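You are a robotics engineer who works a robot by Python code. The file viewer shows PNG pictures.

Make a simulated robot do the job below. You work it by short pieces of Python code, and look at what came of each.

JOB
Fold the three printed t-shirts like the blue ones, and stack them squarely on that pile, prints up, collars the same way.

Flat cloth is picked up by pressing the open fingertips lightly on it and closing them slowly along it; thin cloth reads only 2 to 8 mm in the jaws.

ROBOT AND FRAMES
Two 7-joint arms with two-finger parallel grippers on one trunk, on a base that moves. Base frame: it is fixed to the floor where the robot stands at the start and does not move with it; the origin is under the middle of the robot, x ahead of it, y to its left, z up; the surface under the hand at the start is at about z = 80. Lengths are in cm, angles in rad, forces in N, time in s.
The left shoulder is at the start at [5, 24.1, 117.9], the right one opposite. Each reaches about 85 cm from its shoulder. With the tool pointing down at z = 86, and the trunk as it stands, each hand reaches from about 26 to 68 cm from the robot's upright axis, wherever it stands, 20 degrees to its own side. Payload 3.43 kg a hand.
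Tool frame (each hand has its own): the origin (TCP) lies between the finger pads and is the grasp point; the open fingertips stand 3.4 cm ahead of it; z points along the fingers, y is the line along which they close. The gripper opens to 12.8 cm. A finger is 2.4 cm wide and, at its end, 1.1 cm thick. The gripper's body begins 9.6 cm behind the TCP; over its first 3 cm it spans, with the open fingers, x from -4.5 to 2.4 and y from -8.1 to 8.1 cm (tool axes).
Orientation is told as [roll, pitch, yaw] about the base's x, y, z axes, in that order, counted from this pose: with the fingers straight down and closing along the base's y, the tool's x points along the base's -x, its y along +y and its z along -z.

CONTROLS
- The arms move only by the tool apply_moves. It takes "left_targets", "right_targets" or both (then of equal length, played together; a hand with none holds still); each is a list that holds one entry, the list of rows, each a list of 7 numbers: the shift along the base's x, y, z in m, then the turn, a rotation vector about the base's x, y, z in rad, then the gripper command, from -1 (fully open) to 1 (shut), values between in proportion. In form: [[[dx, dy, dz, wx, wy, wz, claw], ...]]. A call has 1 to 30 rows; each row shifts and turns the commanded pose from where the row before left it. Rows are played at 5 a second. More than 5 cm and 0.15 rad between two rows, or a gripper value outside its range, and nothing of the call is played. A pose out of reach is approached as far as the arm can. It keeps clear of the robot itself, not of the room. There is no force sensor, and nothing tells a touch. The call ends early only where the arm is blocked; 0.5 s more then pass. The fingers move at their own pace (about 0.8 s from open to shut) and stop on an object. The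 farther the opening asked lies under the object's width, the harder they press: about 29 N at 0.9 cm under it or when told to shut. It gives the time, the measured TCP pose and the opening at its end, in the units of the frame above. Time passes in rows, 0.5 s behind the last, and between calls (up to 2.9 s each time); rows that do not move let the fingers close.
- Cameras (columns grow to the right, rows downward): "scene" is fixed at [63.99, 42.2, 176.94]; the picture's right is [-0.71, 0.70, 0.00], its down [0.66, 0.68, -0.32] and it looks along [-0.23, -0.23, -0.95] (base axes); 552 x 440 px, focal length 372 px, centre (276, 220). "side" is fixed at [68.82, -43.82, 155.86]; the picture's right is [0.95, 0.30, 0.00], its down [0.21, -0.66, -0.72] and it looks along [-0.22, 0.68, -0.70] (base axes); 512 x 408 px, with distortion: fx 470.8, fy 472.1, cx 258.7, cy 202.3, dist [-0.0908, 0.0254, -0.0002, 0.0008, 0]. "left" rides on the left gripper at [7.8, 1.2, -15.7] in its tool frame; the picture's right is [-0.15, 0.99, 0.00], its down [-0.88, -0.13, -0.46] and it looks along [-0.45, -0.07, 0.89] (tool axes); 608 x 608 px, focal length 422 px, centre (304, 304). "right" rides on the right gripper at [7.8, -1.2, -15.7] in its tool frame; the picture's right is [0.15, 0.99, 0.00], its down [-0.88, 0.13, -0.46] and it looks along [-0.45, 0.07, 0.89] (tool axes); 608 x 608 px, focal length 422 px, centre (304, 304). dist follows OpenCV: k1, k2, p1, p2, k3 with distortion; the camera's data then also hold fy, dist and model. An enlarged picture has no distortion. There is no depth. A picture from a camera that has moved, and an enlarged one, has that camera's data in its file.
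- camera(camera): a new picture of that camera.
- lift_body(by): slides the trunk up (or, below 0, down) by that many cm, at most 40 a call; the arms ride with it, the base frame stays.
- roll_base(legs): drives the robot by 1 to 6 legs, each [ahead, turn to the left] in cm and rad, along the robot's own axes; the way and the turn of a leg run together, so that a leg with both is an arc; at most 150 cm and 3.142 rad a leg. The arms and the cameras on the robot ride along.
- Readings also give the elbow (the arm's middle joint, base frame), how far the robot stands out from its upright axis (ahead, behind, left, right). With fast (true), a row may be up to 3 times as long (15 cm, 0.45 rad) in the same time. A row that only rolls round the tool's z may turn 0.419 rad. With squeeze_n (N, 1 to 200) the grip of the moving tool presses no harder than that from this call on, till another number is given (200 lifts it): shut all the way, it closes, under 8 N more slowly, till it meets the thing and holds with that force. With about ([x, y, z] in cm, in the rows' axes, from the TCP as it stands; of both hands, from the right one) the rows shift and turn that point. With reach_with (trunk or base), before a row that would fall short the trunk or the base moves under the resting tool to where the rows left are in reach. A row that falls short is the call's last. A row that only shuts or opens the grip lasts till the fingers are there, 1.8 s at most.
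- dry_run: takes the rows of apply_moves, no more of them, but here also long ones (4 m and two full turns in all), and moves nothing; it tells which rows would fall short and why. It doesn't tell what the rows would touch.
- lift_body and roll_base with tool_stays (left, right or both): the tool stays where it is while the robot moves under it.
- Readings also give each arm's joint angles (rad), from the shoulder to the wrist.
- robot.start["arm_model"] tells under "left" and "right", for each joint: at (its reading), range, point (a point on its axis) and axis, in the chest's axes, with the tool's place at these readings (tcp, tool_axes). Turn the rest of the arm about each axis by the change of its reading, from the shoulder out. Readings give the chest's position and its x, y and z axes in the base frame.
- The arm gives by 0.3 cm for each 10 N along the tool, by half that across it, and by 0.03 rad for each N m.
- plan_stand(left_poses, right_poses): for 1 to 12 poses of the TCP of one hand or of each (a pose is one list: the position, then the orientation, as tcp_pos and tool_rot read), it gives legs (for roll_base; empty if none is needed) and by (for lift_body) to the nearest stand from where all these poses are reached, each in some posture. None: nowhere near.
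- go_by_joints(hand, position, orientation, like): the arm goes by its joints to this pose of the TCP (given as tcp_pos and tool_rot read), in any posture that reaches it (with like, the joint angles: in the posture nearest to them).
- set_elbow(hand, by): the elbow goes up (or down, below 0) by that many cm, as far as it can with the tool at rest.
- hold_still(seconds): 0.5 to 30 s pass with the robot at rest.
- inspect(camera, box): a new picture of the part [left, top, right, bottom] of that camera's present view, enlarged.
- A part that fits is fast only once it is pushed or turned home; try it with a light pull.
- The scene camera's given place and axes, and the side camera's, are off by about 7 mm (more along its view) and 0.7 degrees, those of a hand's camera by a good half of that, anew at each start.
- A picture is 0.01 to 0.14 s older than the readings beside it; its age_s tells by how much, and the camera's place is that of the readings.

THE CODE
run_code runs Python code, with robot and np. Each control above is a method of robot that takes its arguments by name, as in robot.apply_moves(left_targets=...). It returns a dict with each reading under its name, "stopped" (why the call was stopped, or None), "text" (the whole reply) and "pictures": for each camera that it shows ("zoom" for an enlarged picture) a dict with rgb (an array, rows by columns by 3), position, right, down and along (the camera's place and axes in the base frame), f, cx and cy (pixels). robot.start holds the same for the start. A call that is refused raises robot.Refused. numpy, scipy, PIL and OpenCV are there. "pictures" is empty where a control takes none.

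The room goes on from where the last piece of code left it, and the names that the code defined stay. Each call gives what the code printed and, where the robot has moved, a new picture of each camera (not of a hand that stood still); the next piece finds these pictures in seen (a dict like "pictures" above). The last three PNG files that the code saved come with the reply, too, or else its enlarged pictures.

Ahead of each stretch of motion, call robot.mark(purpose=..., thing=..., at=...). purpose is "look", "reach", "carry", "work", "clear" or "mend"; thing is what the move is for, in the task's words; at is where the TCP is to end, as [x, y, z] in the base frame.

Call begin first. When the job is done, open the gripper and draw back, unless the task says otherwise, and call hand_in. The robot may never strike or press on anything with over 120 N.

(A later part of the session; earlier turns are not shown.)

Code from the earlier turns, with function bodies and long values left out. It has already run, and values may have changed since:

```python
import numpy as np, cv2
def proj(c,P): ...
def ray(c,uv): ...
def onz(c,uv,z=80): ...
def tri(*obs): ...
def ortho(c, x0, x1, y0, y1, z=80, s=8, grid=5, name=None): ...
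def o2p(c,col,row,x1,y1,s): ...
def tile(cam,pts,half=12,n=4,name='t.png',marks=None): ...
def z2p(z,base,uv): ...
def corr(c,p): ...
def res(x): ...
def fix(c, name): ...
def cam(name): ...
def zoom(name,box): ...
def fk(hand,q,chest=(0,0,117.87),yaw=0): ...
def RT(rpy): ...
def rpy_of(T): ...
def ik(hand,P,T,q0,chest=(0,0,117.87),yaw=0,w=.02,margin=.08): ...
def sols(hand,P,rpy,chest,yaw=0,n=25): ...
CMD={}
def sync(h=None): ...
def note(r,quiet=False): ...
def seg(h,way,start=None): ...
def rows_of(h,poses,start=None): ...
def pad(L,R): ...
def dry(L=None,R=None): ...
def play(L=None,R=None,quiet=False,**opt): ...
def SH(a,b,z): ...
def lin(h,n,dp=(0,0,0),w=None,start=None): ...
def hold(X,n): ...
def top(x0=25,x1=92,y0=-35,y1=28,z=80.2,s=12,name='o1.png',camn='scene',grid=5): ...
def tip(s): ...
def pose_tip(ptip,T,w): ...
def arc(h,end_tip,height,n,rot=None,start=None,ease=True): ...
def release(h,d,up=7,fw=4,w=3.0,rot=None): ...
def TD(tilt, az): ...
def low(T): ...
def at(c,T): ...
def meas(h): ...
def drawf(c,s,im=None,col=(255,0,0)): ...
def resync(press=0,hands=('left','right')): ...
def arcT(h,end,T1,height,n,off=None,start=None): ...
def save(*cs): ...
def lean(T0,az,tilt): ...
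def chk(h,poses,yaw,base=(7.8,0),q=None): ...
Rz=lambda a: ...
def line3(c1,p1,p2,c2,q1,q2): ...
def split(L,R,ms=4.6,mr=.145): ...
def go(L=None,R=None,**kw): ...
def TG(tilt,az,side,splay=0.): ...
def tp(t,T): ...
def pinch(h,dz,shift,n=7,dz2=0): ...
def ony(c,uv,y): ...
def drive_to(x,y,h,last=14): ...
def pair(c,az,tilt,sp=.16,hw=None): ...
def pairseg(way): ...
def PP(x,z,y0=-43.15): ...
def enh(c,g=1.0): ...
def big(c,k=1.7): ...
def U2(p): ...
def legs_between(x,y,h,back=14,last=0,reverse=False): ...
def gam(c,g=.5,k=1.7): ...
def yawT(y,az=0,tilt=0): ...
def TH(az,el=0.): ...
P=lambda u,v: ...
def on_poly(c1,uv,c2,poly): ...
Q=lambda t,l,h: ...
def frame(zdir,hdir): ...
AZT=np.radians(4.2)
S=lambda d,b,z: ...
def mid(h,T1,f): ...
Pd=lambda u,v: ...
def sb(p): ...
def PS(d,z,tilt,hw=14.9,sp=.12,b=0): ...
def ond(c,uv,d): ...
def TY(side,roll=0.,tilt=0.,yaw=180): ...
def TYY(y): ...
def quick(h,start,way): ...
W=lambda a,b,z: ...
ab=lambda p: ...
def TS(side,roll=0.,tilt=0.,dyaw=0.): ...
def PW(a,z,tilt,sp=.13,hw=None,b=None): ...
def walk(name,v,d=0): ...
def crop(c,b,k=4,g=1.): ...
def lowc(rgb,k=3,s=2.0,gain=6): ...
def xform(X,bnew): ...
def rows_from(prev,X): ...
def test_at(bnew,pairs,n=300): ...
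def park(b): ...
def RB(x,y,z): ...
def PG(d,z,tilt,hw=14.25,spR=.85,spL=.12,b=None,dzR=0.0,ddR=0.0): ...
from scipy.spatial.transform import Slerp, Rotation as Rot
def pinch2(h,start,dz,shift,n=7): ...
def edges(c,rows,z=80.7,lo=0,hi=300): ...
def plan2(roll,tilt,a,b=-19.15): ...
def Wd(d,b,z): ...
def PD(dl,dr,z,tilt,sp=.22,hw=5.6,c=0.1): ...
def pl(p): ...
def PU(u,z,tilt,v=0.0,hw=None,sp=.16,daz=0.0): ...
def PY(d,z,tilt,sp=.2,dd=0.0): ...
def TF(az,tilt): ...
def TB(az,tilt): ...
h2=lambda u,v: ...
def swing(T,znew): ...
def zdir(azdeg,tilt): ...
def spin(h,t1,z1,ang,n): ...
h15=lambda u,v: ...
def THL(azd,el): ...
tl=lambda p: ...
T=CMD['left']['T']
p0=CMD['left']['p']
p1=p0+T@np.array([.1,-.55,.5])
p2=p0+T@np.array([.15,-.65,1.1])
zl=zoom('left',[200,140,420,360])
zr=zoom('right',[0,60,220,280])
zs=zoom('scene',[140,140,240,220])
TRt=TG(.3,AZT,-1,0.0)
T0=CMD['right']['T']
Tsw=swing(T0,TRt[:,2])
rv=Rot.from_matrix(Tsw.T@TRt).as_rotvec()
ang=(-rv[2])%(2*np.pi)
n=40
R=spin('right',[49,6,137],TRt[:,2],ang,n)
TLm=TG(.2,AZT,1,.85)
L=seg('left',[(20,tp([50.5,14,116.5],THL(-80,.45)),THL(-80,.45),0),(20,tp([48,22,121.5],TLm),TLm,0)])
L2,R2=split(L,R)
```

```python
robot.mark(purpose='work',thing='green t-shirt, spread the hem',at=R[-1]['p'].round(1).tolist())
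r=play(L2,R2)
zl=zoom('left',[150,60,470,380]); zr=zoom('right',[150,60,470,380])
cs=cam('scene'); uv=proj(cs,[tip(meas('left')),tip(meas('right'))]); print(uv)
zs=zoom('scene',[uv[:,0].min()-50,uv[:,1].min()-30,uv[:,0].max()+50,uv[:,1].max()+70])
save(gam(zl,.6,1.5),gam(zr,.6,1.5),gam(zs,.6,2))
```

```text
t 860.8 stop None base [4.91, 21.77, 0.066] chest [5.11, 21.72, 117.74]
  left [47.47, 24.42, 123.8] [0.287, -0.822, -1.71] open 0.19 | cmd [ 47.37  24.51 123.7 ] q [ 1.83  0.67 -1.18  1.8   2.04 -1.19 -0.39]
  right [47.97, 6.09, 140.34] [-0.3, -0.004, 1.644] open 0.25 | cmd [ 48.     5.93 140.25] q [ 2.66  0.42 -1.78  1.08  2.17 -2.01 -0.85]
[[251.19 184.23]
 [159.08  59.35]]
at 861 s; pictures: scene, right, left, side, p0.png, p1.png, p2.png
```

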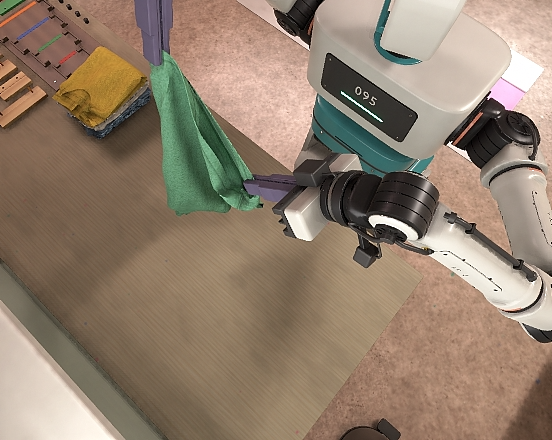

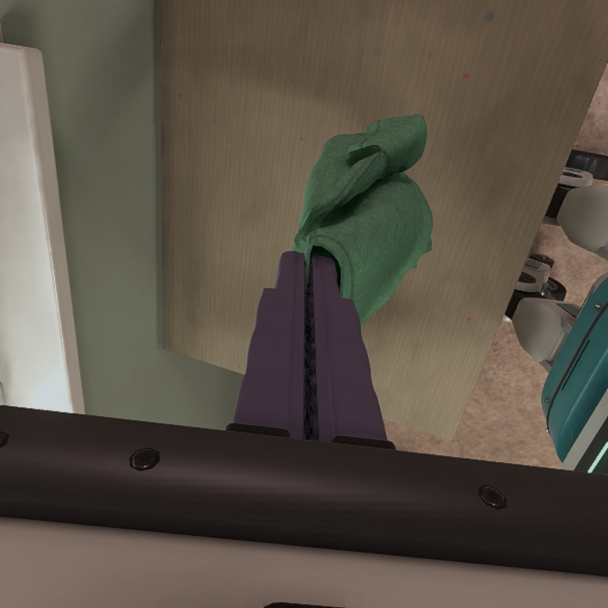

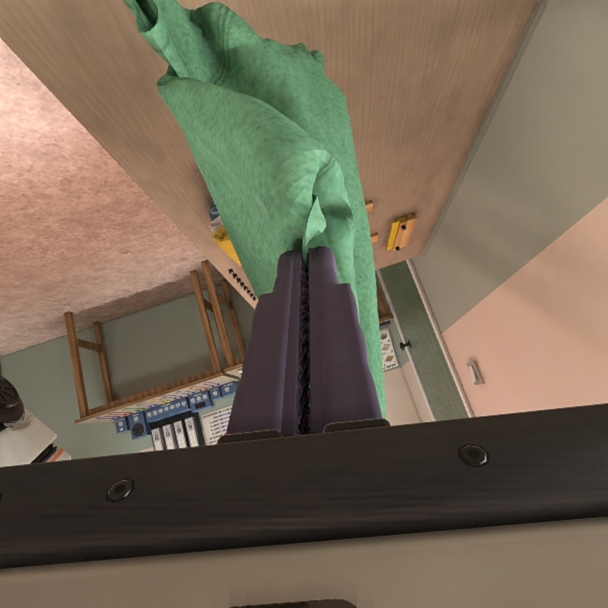

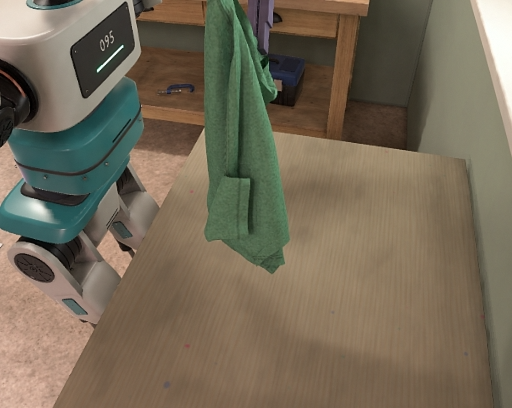

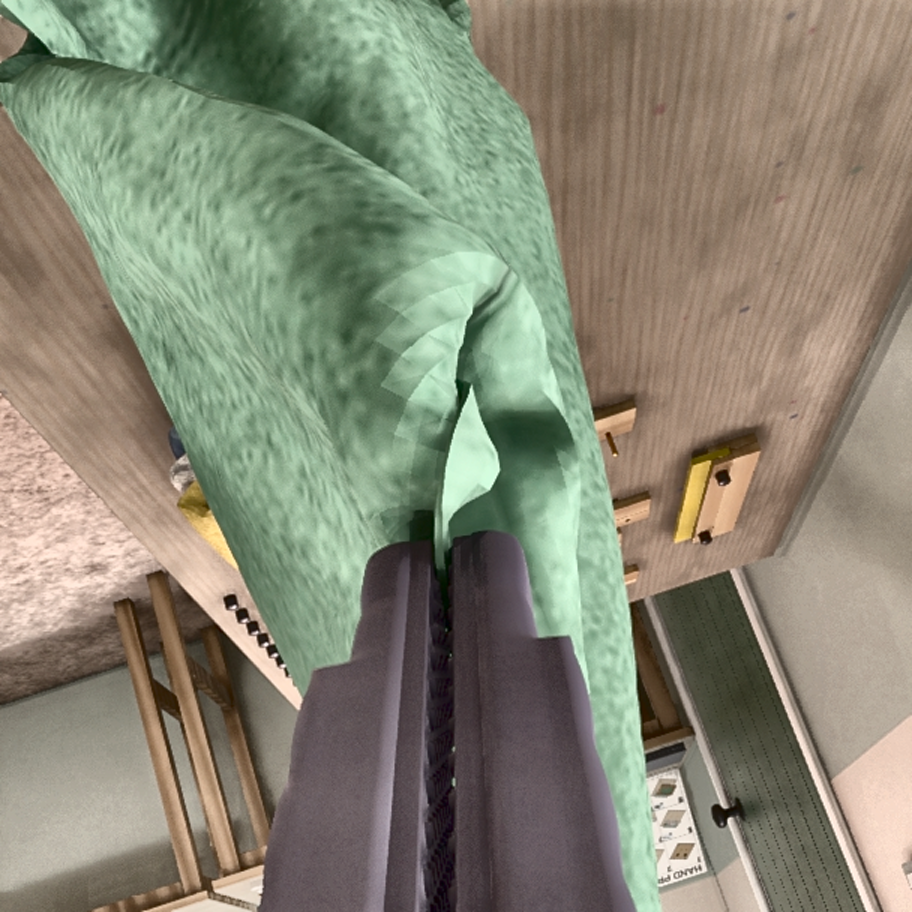

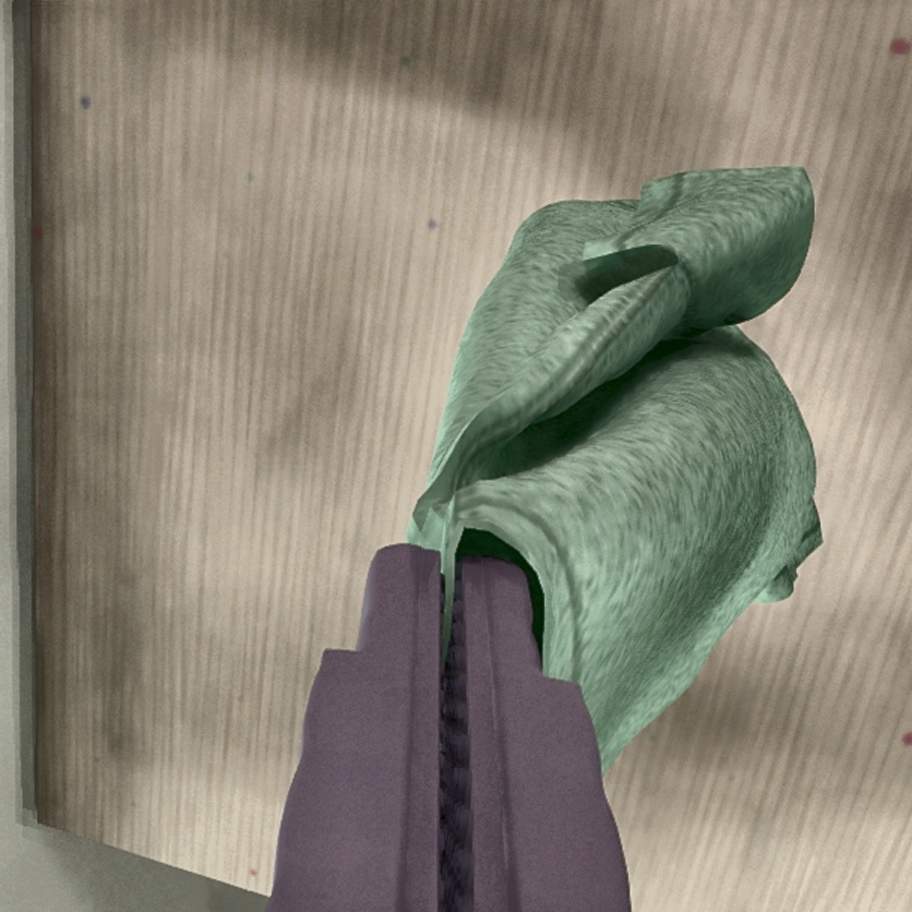

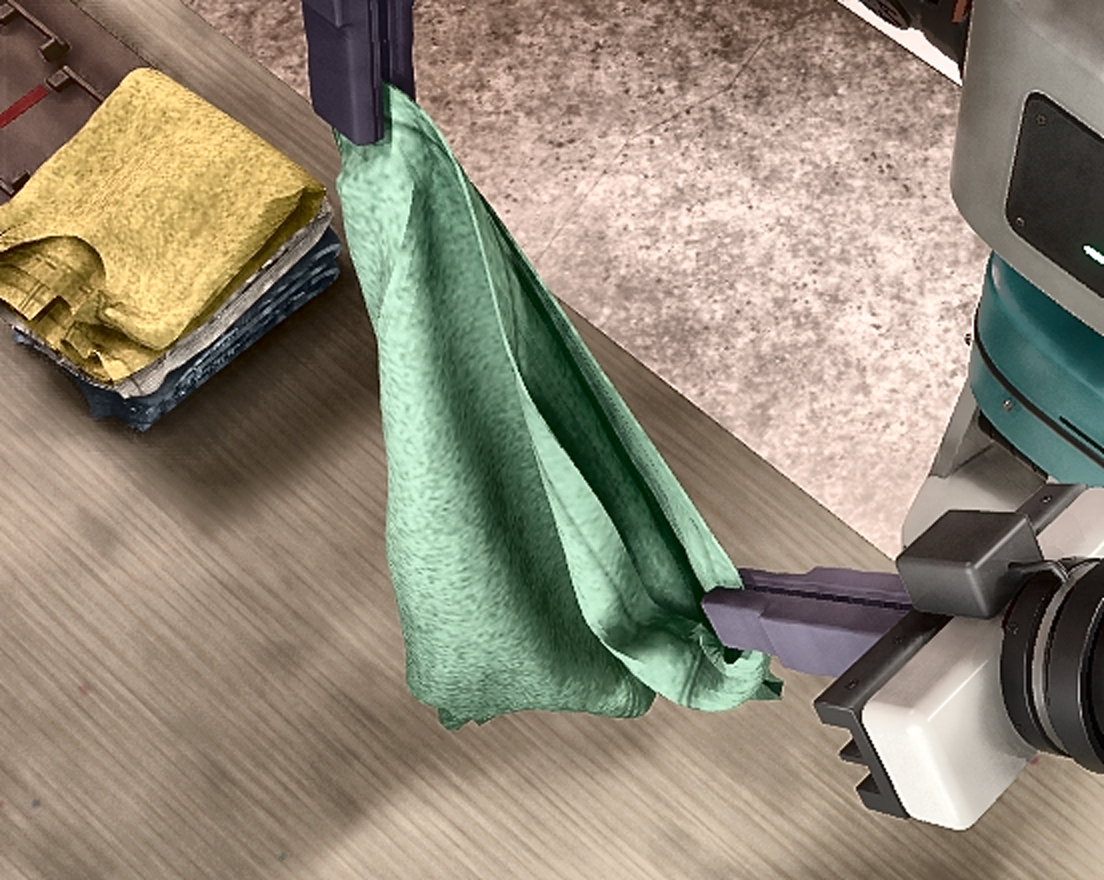

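```python
zl=zoom('left',[240,120,400,280]); zs=zoom('scene',[205,150,285,215]); zd=zoom('side',[215,10,315,120])
save(gam(zl,.7,1.5),gam(zs,.6,2),gam(zd,.6,2))
```

```text
at 864 s; pictures: p0.png, p1.png, p2.png
```

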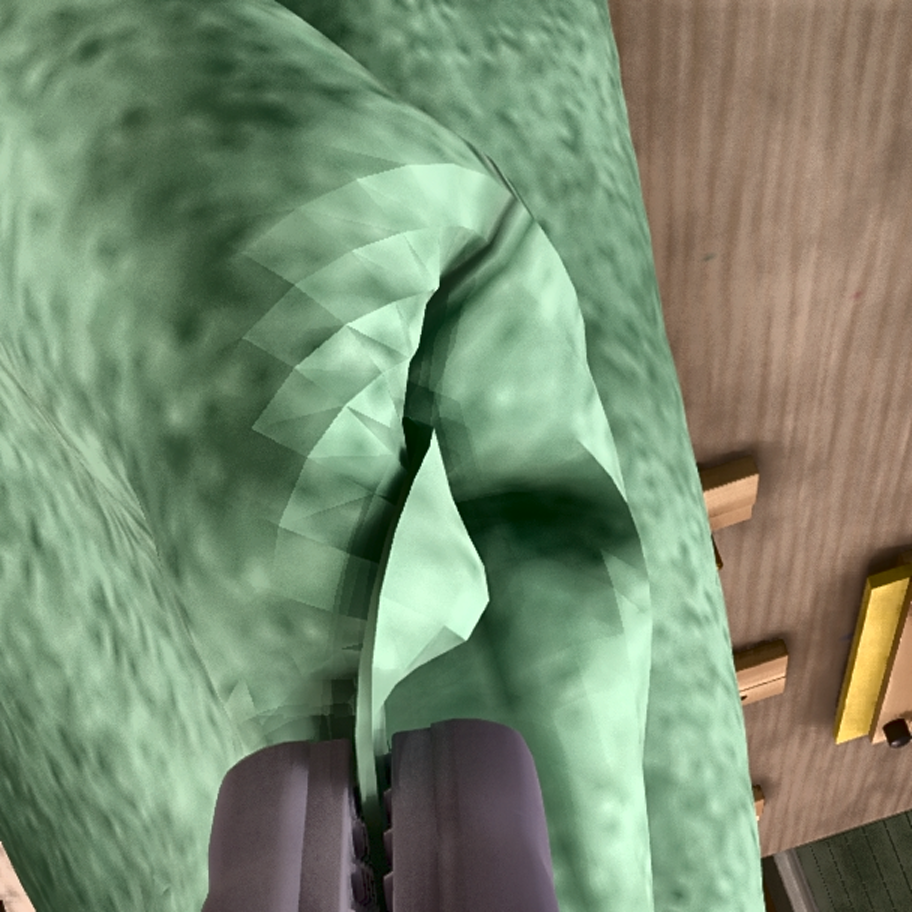

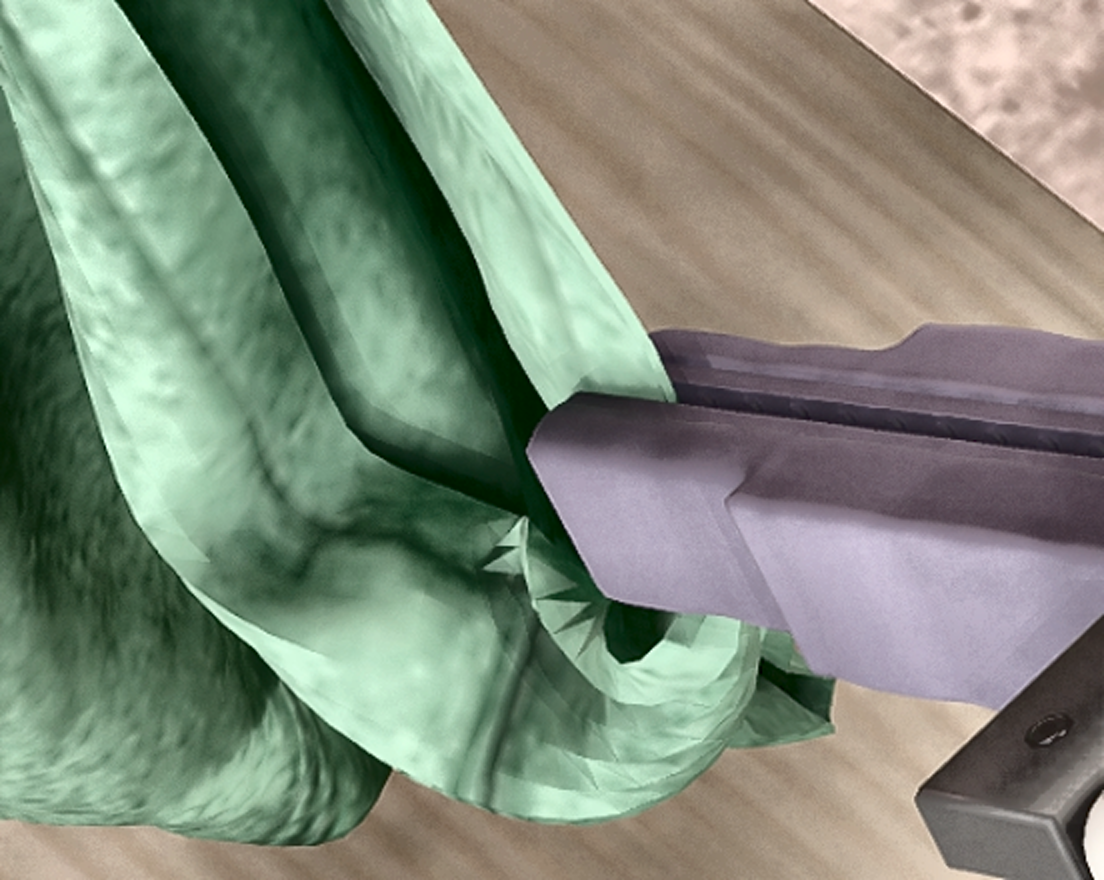

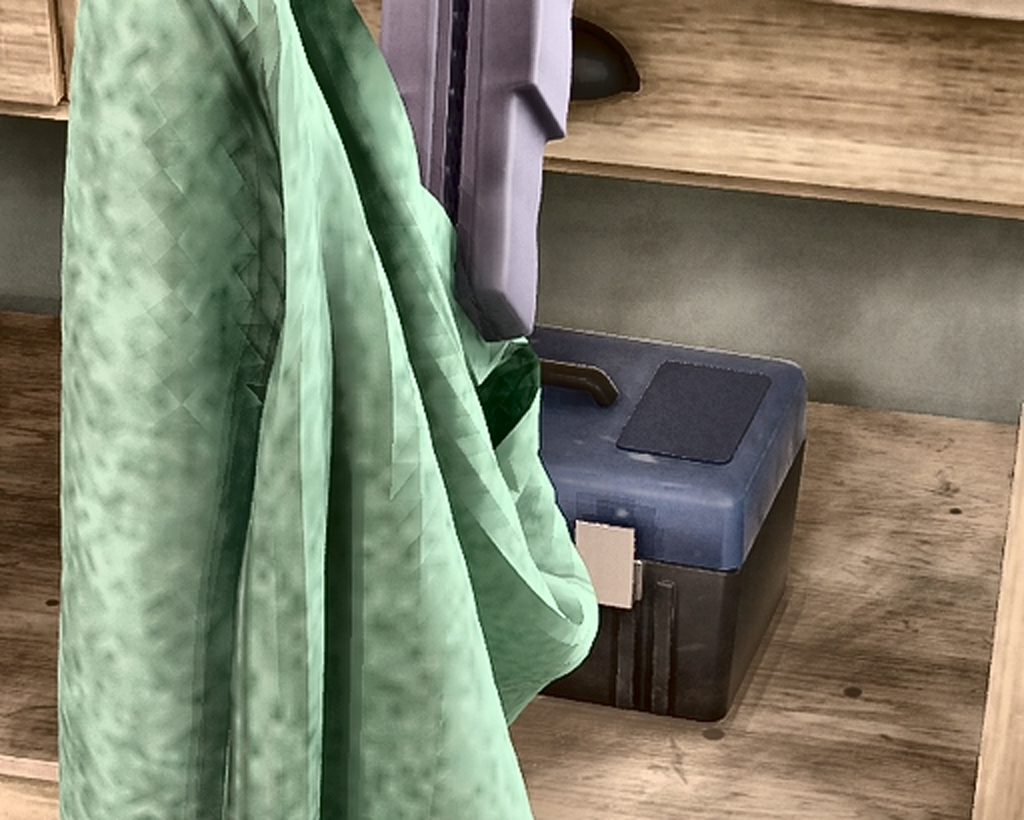

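```python
def arcpair(tR1,TR1,tL1,TL1,n,dmid=None):
    tR0=tip(CMD['right']); tL0=tip(CMD['left']); d0=tL0-tR0; d1=np.array(tL1,float)-np.array(tR1,float)
    sR=Slerp([0,1],Rot.from_matrix([CMD['right']['T'],TR1])); sL=Slerp([0,1],Rot.from_matrix([CMD['left']['T'],TL1]))
    om=np.arccos(d0@d1/np.linalg.norm(d0)/np.linalg.norm(d1)); L=[];R=[]
    for i in range(1,n+1):
        t=i/n; f=0.6*(0.5-0.5*np.cos(np.pi*t))+.4*t
        u=(np.sin((1-f)*om)*d0/np.linalg.norm(d0)+np.sin(f*om)*d1/np.linalg.norm(d1))/np.sin(om)
        tr=tR0+(np.array(tR1)-tR0)*f; tl_=tr+u*((1-f)*np.linalg.norm(d0)+f*np.linalg.norm(d1))
        TR=sR(f).as_matrix(); TL=sL(f).as_matrix()
        R.append(dict(p=tp(tr,TR),T=TR,w=CMD['right']['w'])); L.append(dict(p=tp(tl_,TL),T=TL,w=CMD['left']['w']))
    return L,R
TL1=TG(.3,AZT,1,.2); TR1=TG(.3,AZT,-1,.2)
L,R=arcpair([48,8,131],TR1,[46.3,30,138],TL1,12)
print([round(float(np.linalg.norm(tip(a)-tip(b))),1) for a,b in zip(L,R)],[round(max(tip(a)[2],tip(b)[2]),1) for a,b in zip(L,R)])
print(dry(*split(L,R)))
```

```text
[22.3, 22.4, 22.5, 22.5, 22.6, 22.7, 22.8, 22.9, 23.0, 23.1, 23.1, 23.1] [np.float64(136.7), np.float64(136.4), np.float64(135.9), np.float64(135.3), np.float64(134.7), np.float64(134.0), np.float64(133.3), np.float64(132.8), np.float64(134.5), np.float64(136.0), np.float64(137.2), np.float64(138.0)]
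left n 12 max step 2.21 0.073
right n 12 max step 0.7 0.022
every row is in reach
True
at 866 s; pictures: scene, side
```

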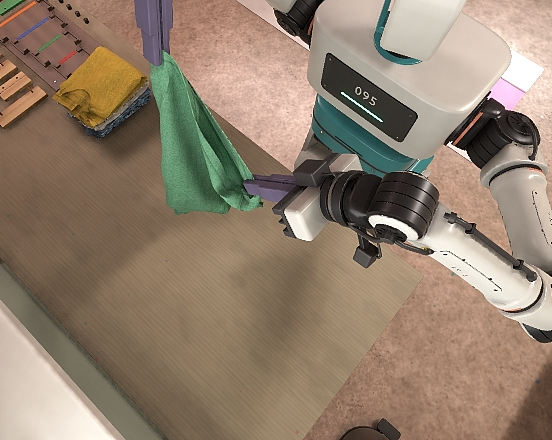

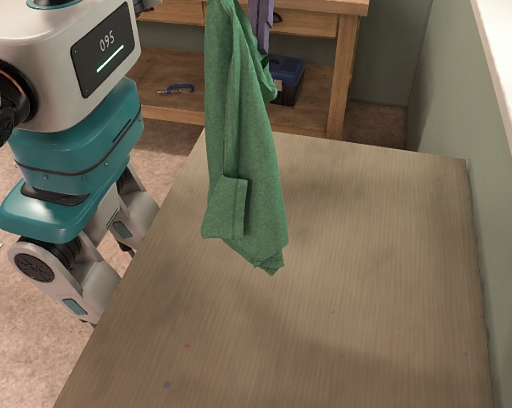

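```python
robot.mark(purpose='work',thing='green t-shirt, spread the hem',at=L[-1]['p'].round(1).tolist())
r=go(L,R)
zl=zoom('left',[180,100,440,360])
cs=cam('scene'); uv=proj(cs,[tip(meas('left')),tip(meas('right'))]); print(uv)
zs=zoom('scene',[uv[:,0].min()-50,uv[:,1].min()-30,uv[:,0].max()+50,uv[:,1].max()+90])
zd=zoom('side',[150,0,350,200])
save(gam(zl,.6,1.5),gam(zs,.6,2),gam(zd,.6,2))
```

```text
left n 12 max step 2.21 0.073
right n 12 max step 0.7 0.022
every row is in reach
t 868.4 stop None base [4.9, 21.77, 0.066] chest [5.11, 21.74, 117.71]
  left [45.26, 30.52, 141.1] [0.303, -0.189, -1.552] open 0.19 | cmd [ 45.27  30.6  141.18] q [ 2.52  0.24 -1.45  0.98  2.14 -1.96 -0.59]
  right [47.11, 7.29, 134.19] [-0.303, -0.199, 1.701] open 0.25 | cmd [ 47.07   7.25 134.18] q [ 2.6   0.66 -1.74  1.44  2.26 -1.77 -0.7 ]
[[303.61 160.69]
 [183.8   94.14]]
at 869 s; pictures: scene, right, left, side, p0.png, p1.png, p2.png
```

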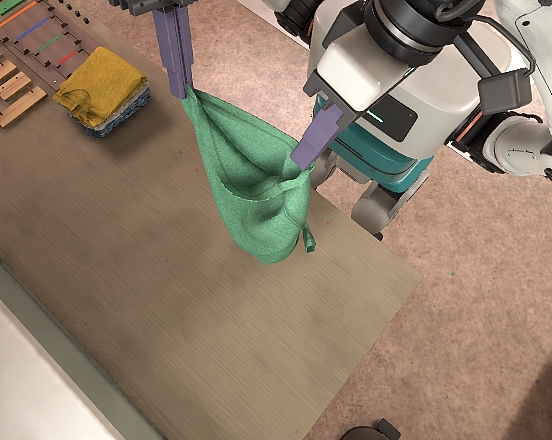

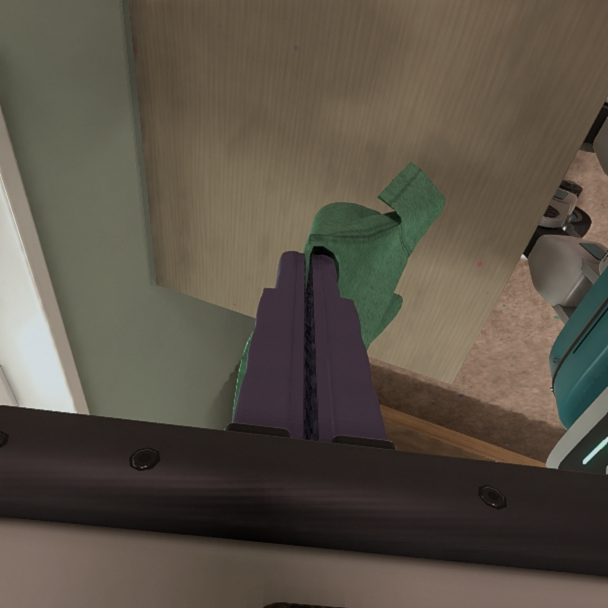

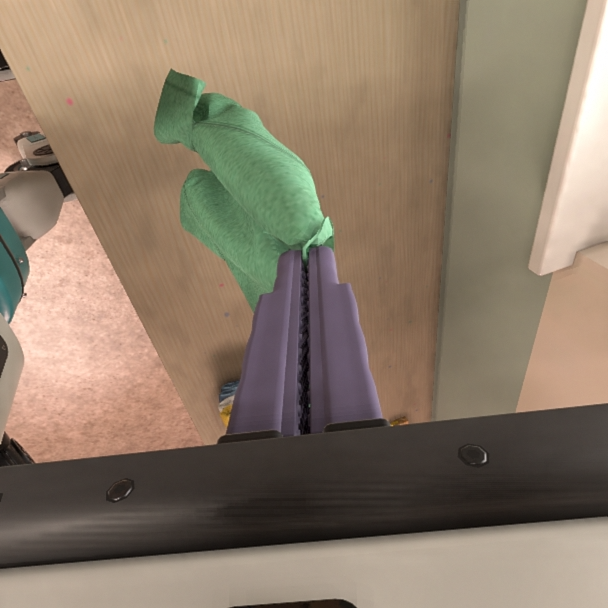

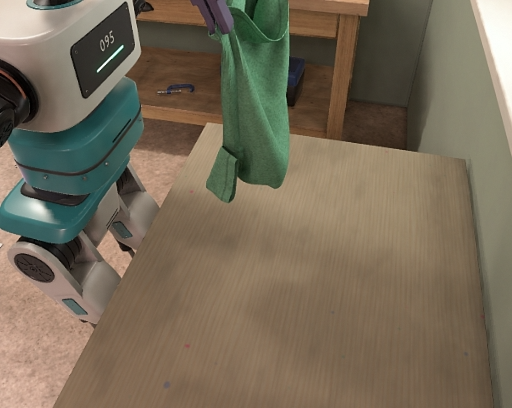

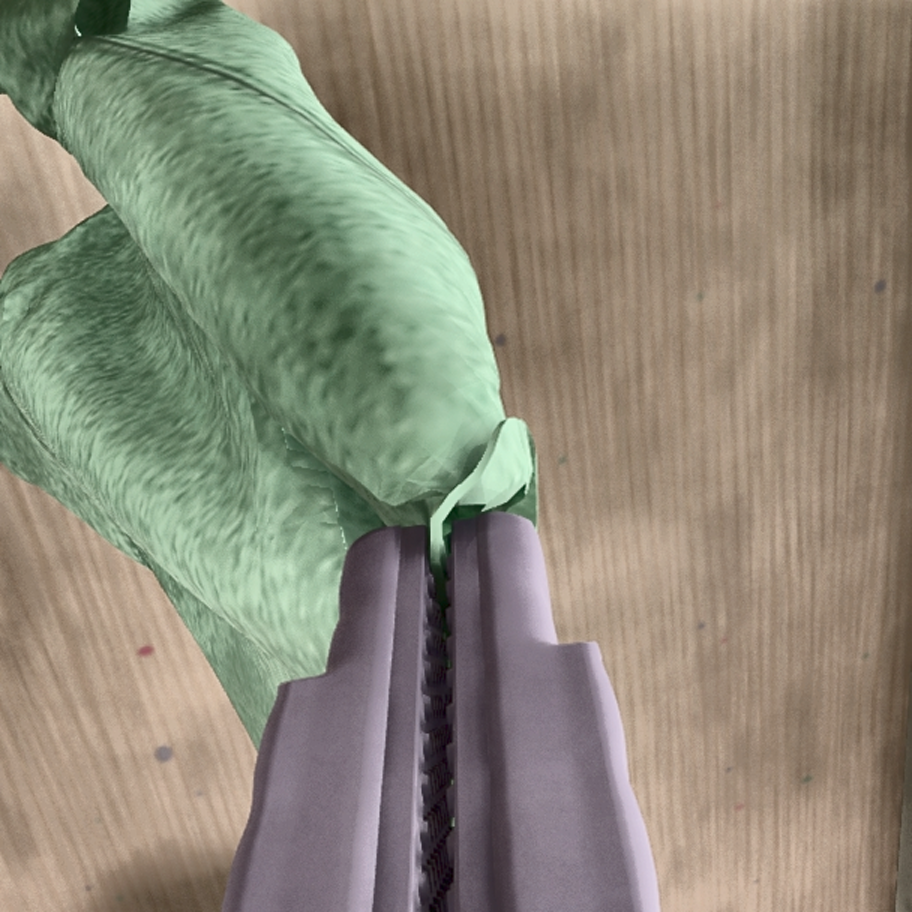

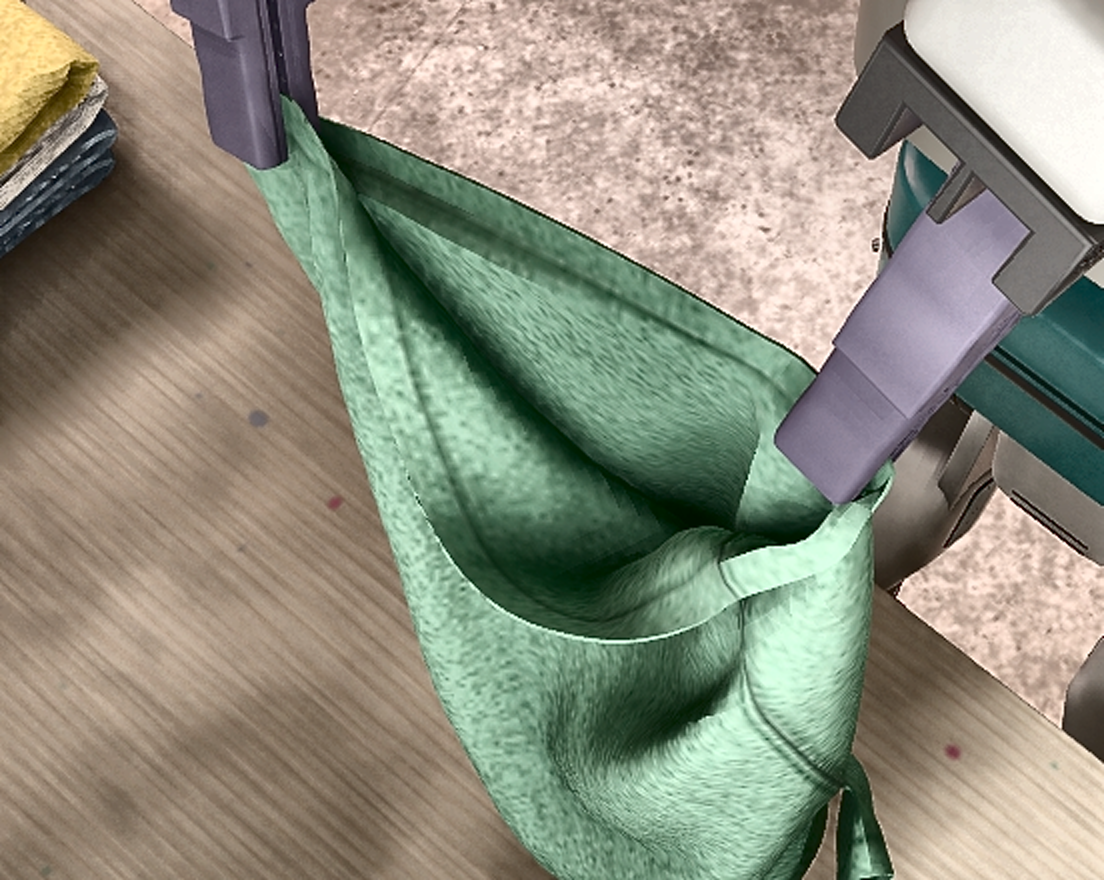

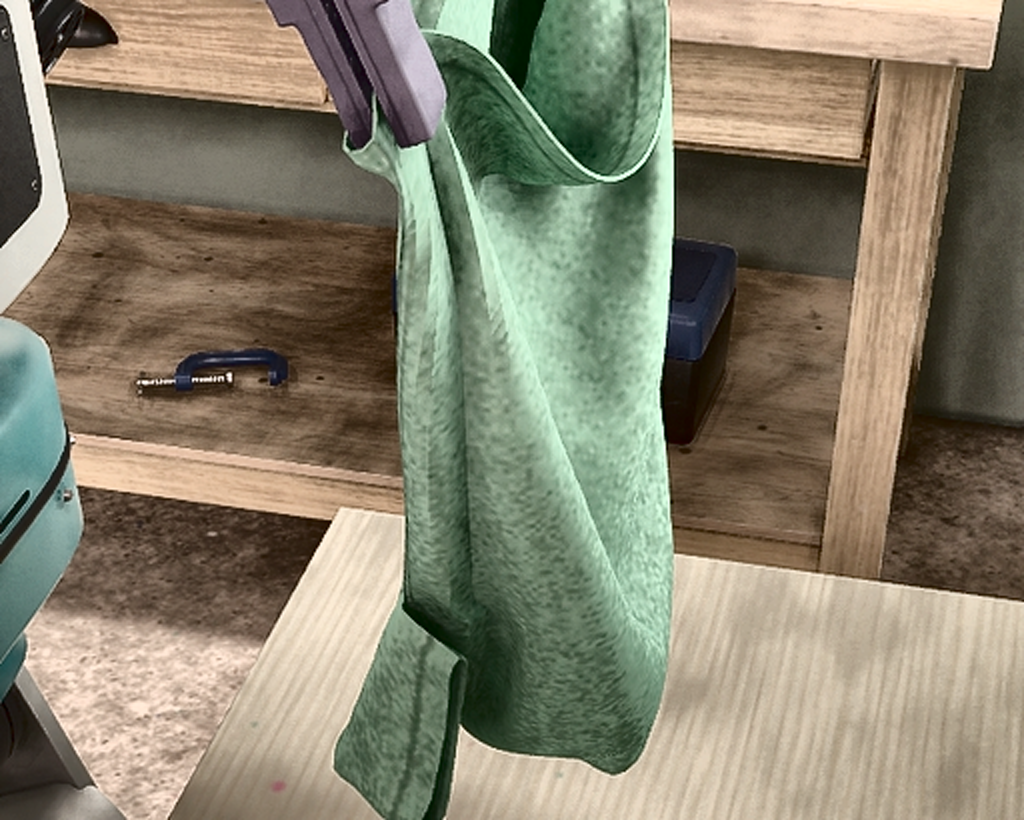

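```python
TL1=THL(-86,.35); TR1=TG(.3,AZT,-1,0.0)
L,R=arcpair([49,7,137.5],TR1,[47.3,14.3,117.6],TL1,20)
print([round(float(np.linalg.norm(tip(a)-tip(b))),1) for a,b in zip(L,R)])
robot.mark(purpose='work',thing='green t-shirt, shift grip to the hem corner',at=L[-1]['p'].round(1).tolist())
r=go(L,R)
note(robot.hold_still(seconds=1.5),quiet=True)
zl=zoom('left',[160,60,460,360])
cs=cam('scene'); uv=proj(cs,[tip(meas('left'))])[0]; print(uv)
zs=zoom('scene',[uv[0]-70,uv[1]-60,uv[0]+55,uv[1]+40])
zd=zoom('side',[170,0,350,180])
save(gam(zl,.6,1.5),gam(zs,.6,2),gam(zd,.6,2))
```

```text
[23.1, 23.0, 23.0, 22.9, 22.8, 22.7, 22.6, 22.5, 22.3, 22.2, 22.1, 22.0, 21.8, 21.7, 21.6, 21.5, 21.4, 21.4, 21.3, 21.3]
left n 20 max step 1.96 0.071
right n 20 max step 0.44 0.013
every row is in reach
t 873.2 stop None base [4.91, 21.77, 0.066] chest [5.04, 21.68, 117.76]
  left [47.07, 17.27, 118.94] [-0.003, -1.217, -1.494] open 0.19 | cmd [ 47.08  17.49 118.77] q [ 1.66  0.68 -1.39  1.9   2.24 -0.64 -0.55]
  right [47.94, 7.05, 140.91] [-0.299, 0.001, 1.645] open 0.25 | cmd [ 48.     6.93 140.75] q [ 2.66  0.38 -1.78  1.04  2.18 -2.01 -0.86]
[224.79 162.14]
at 875 s; pictures: scene, right, left, side, p0.png, p1.png, p2.png
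```

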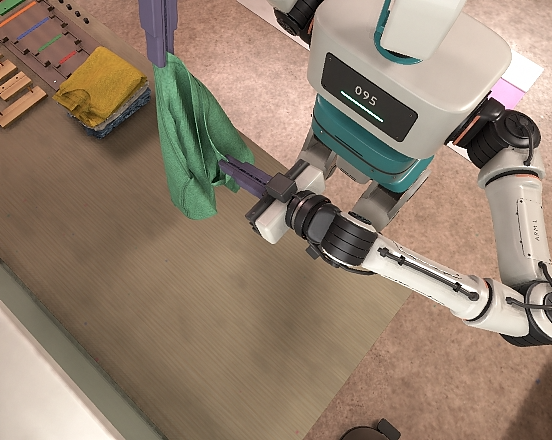

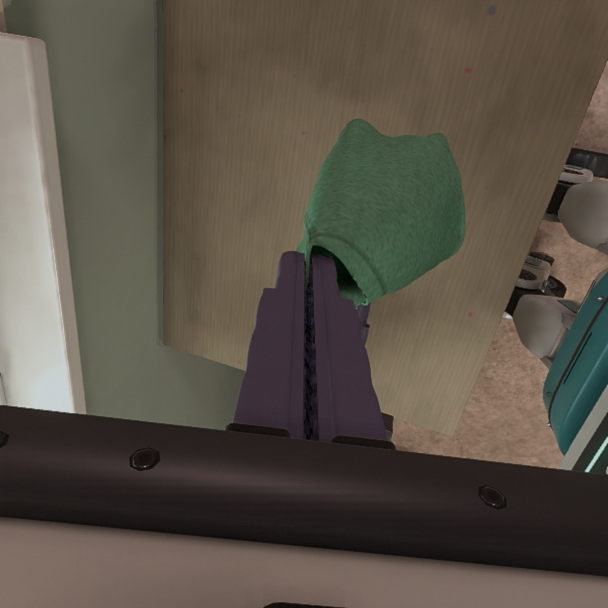

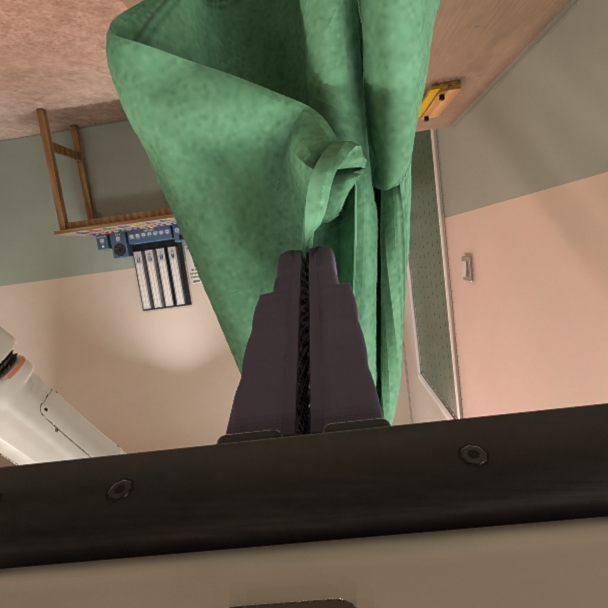

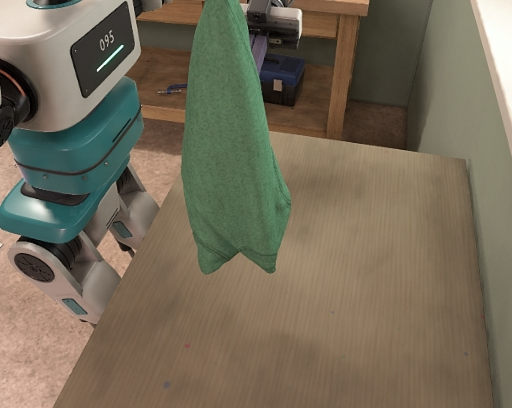

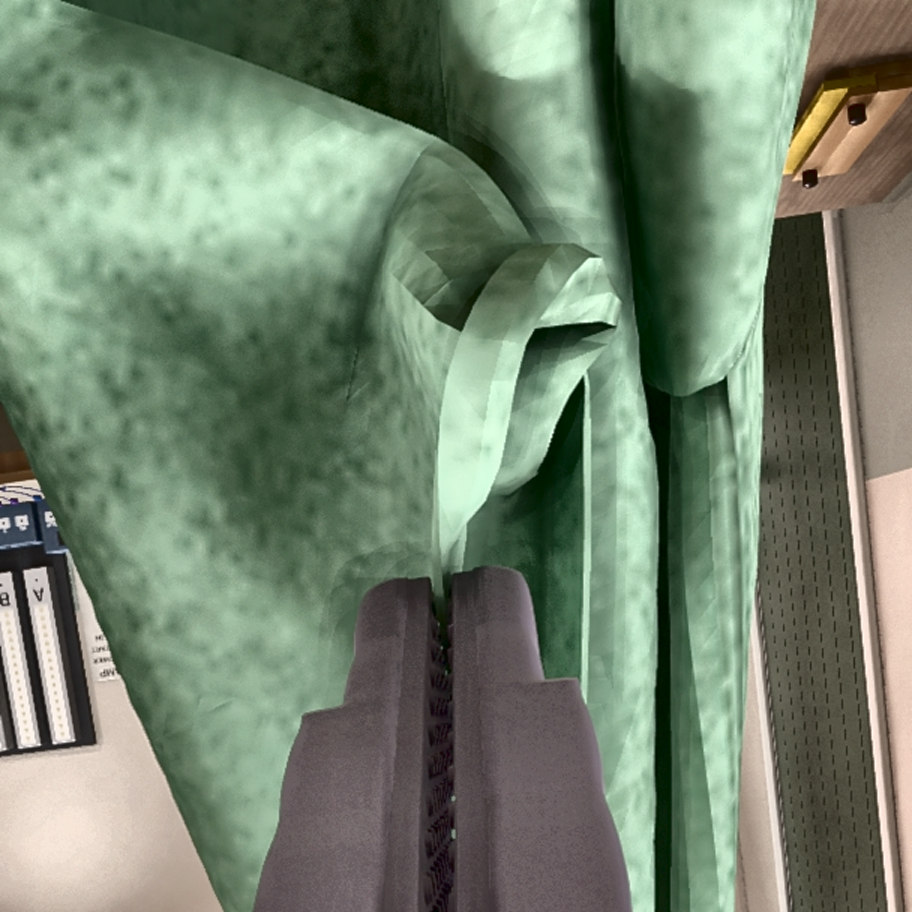

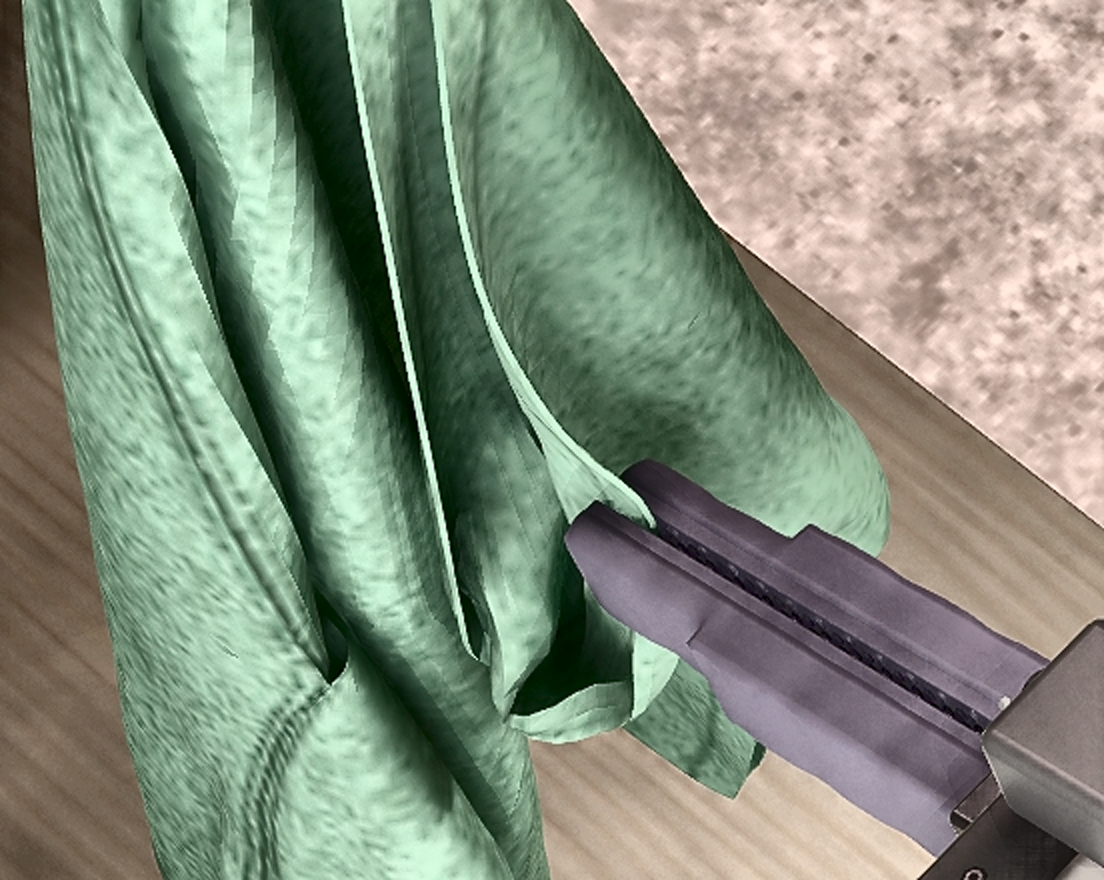

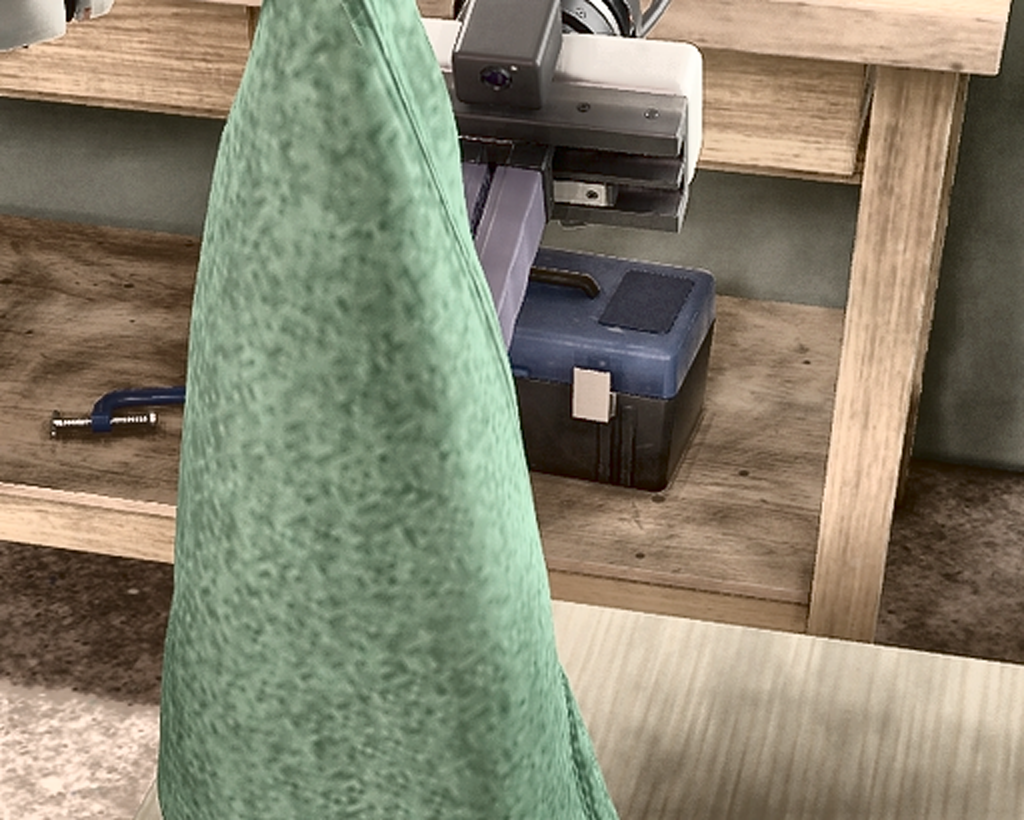

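```python
T=CMD['left']['T']; p0=CMD['left']['p']
L=seg('left',[(3,p0,T,2.0),(4,p0+np.array([0,2.5,-2.0]),T,2.4)])
robot.mark(purpose='reach',thing='green t-shirt, hem corner',at=L[-1]['p'].round(1).tolist())
r=go(L,None)
note(robot.hold_still(seconds=3),quiet=True)
zl=zoom('left',[160,60,460,360])
cs=cam('scene'); uv=proj(cs,[tip(meas('left'))])[0]; print(uv)
zs=zoom('scene',[uv[0]-80,uv[1]-70,uv[0]+45,uv[1]+30])
save(gam(zl,.6,1.5),gam(zs,.6,2))
```

```text
left n 7 max step 1.21 0.0
every row is in reach
t 878.1 stop None base [4.91, 21.77, 0.066] chest [5.04, 21.69, 117.76]
  left [47.13, 19.94, 116.8] [-0.002, -1.216, -1.5] open 2.39 | cmd [ 47.08  19.99 116.77] q [ 1.59  0.75 -1.35  1.93  2.26 -0.68 -0.62]
  right [47.94, 7.07, 140.92] [-0.299, -0.001, 1.645] open 0.25 | cmd [ 48.     6.93 140.75] q [ 2.66  0.38 -1.78  1.04  2.18 -2.01 -0.86]
[235.96 176.68]
at 881 s; pictures: scene, left, side, p0.png, p1.png
```

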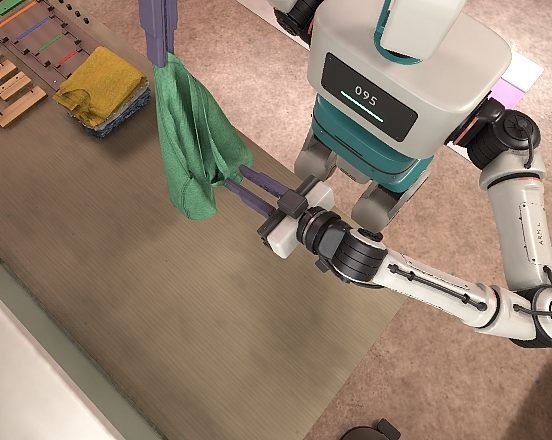

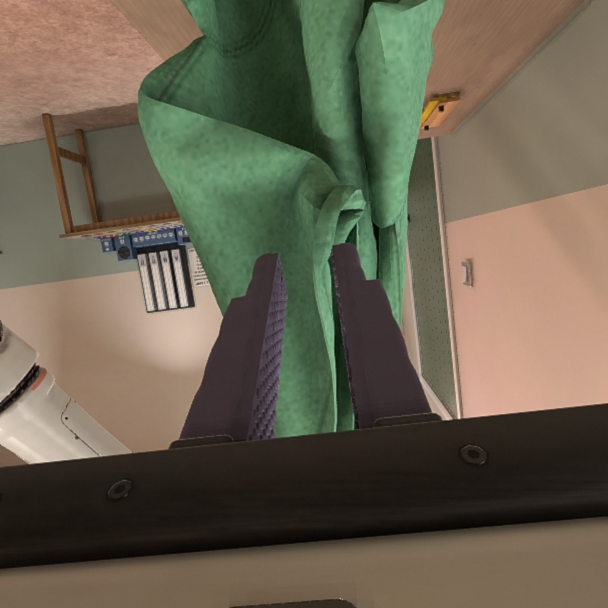

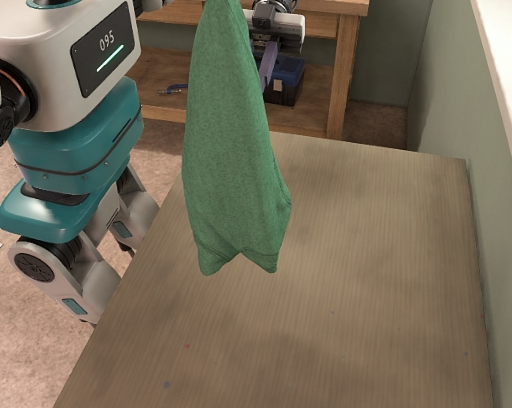

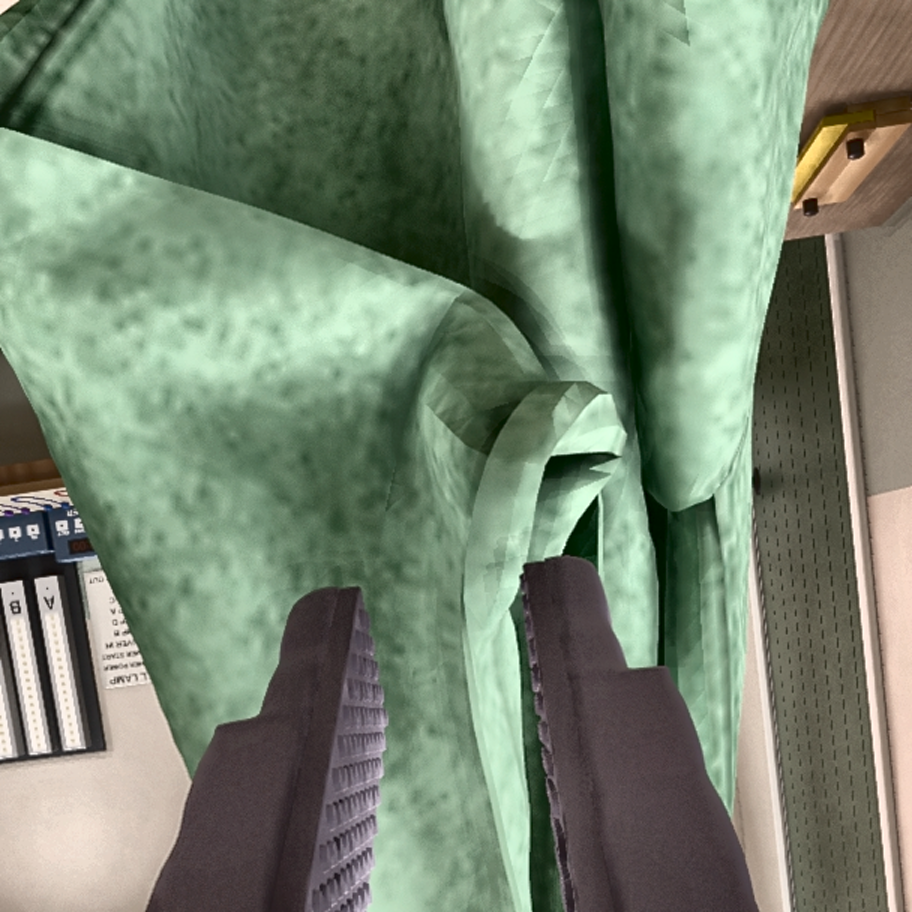

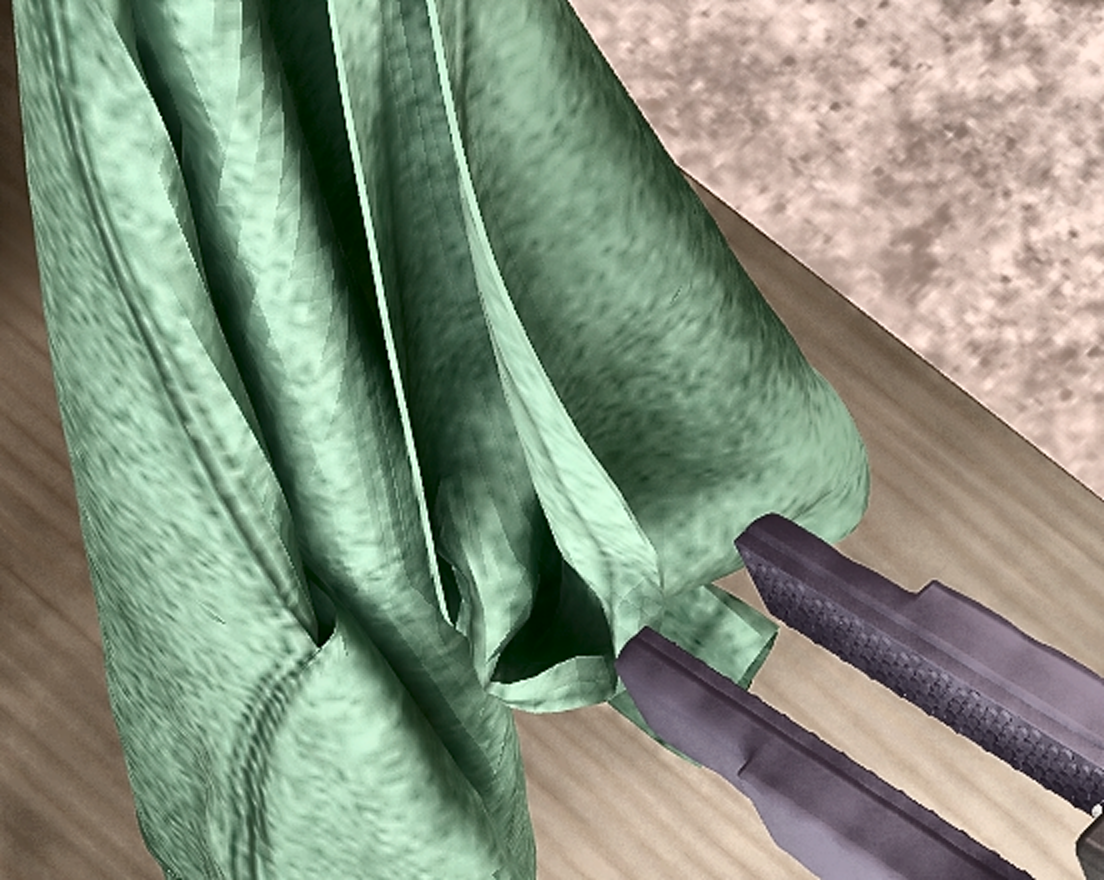

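```python
zl=zoom('left',[290,160,395,265])
zs=zoom('scene',[195,148,245,192])
save(gam(zl,.6,1.5),gam(zs,.6,2), gam(zoom('scene',[150,60,270,230]),.6,2))
```

```text
at 881 s; pictures: p0.png, p1.png, p2.png
```

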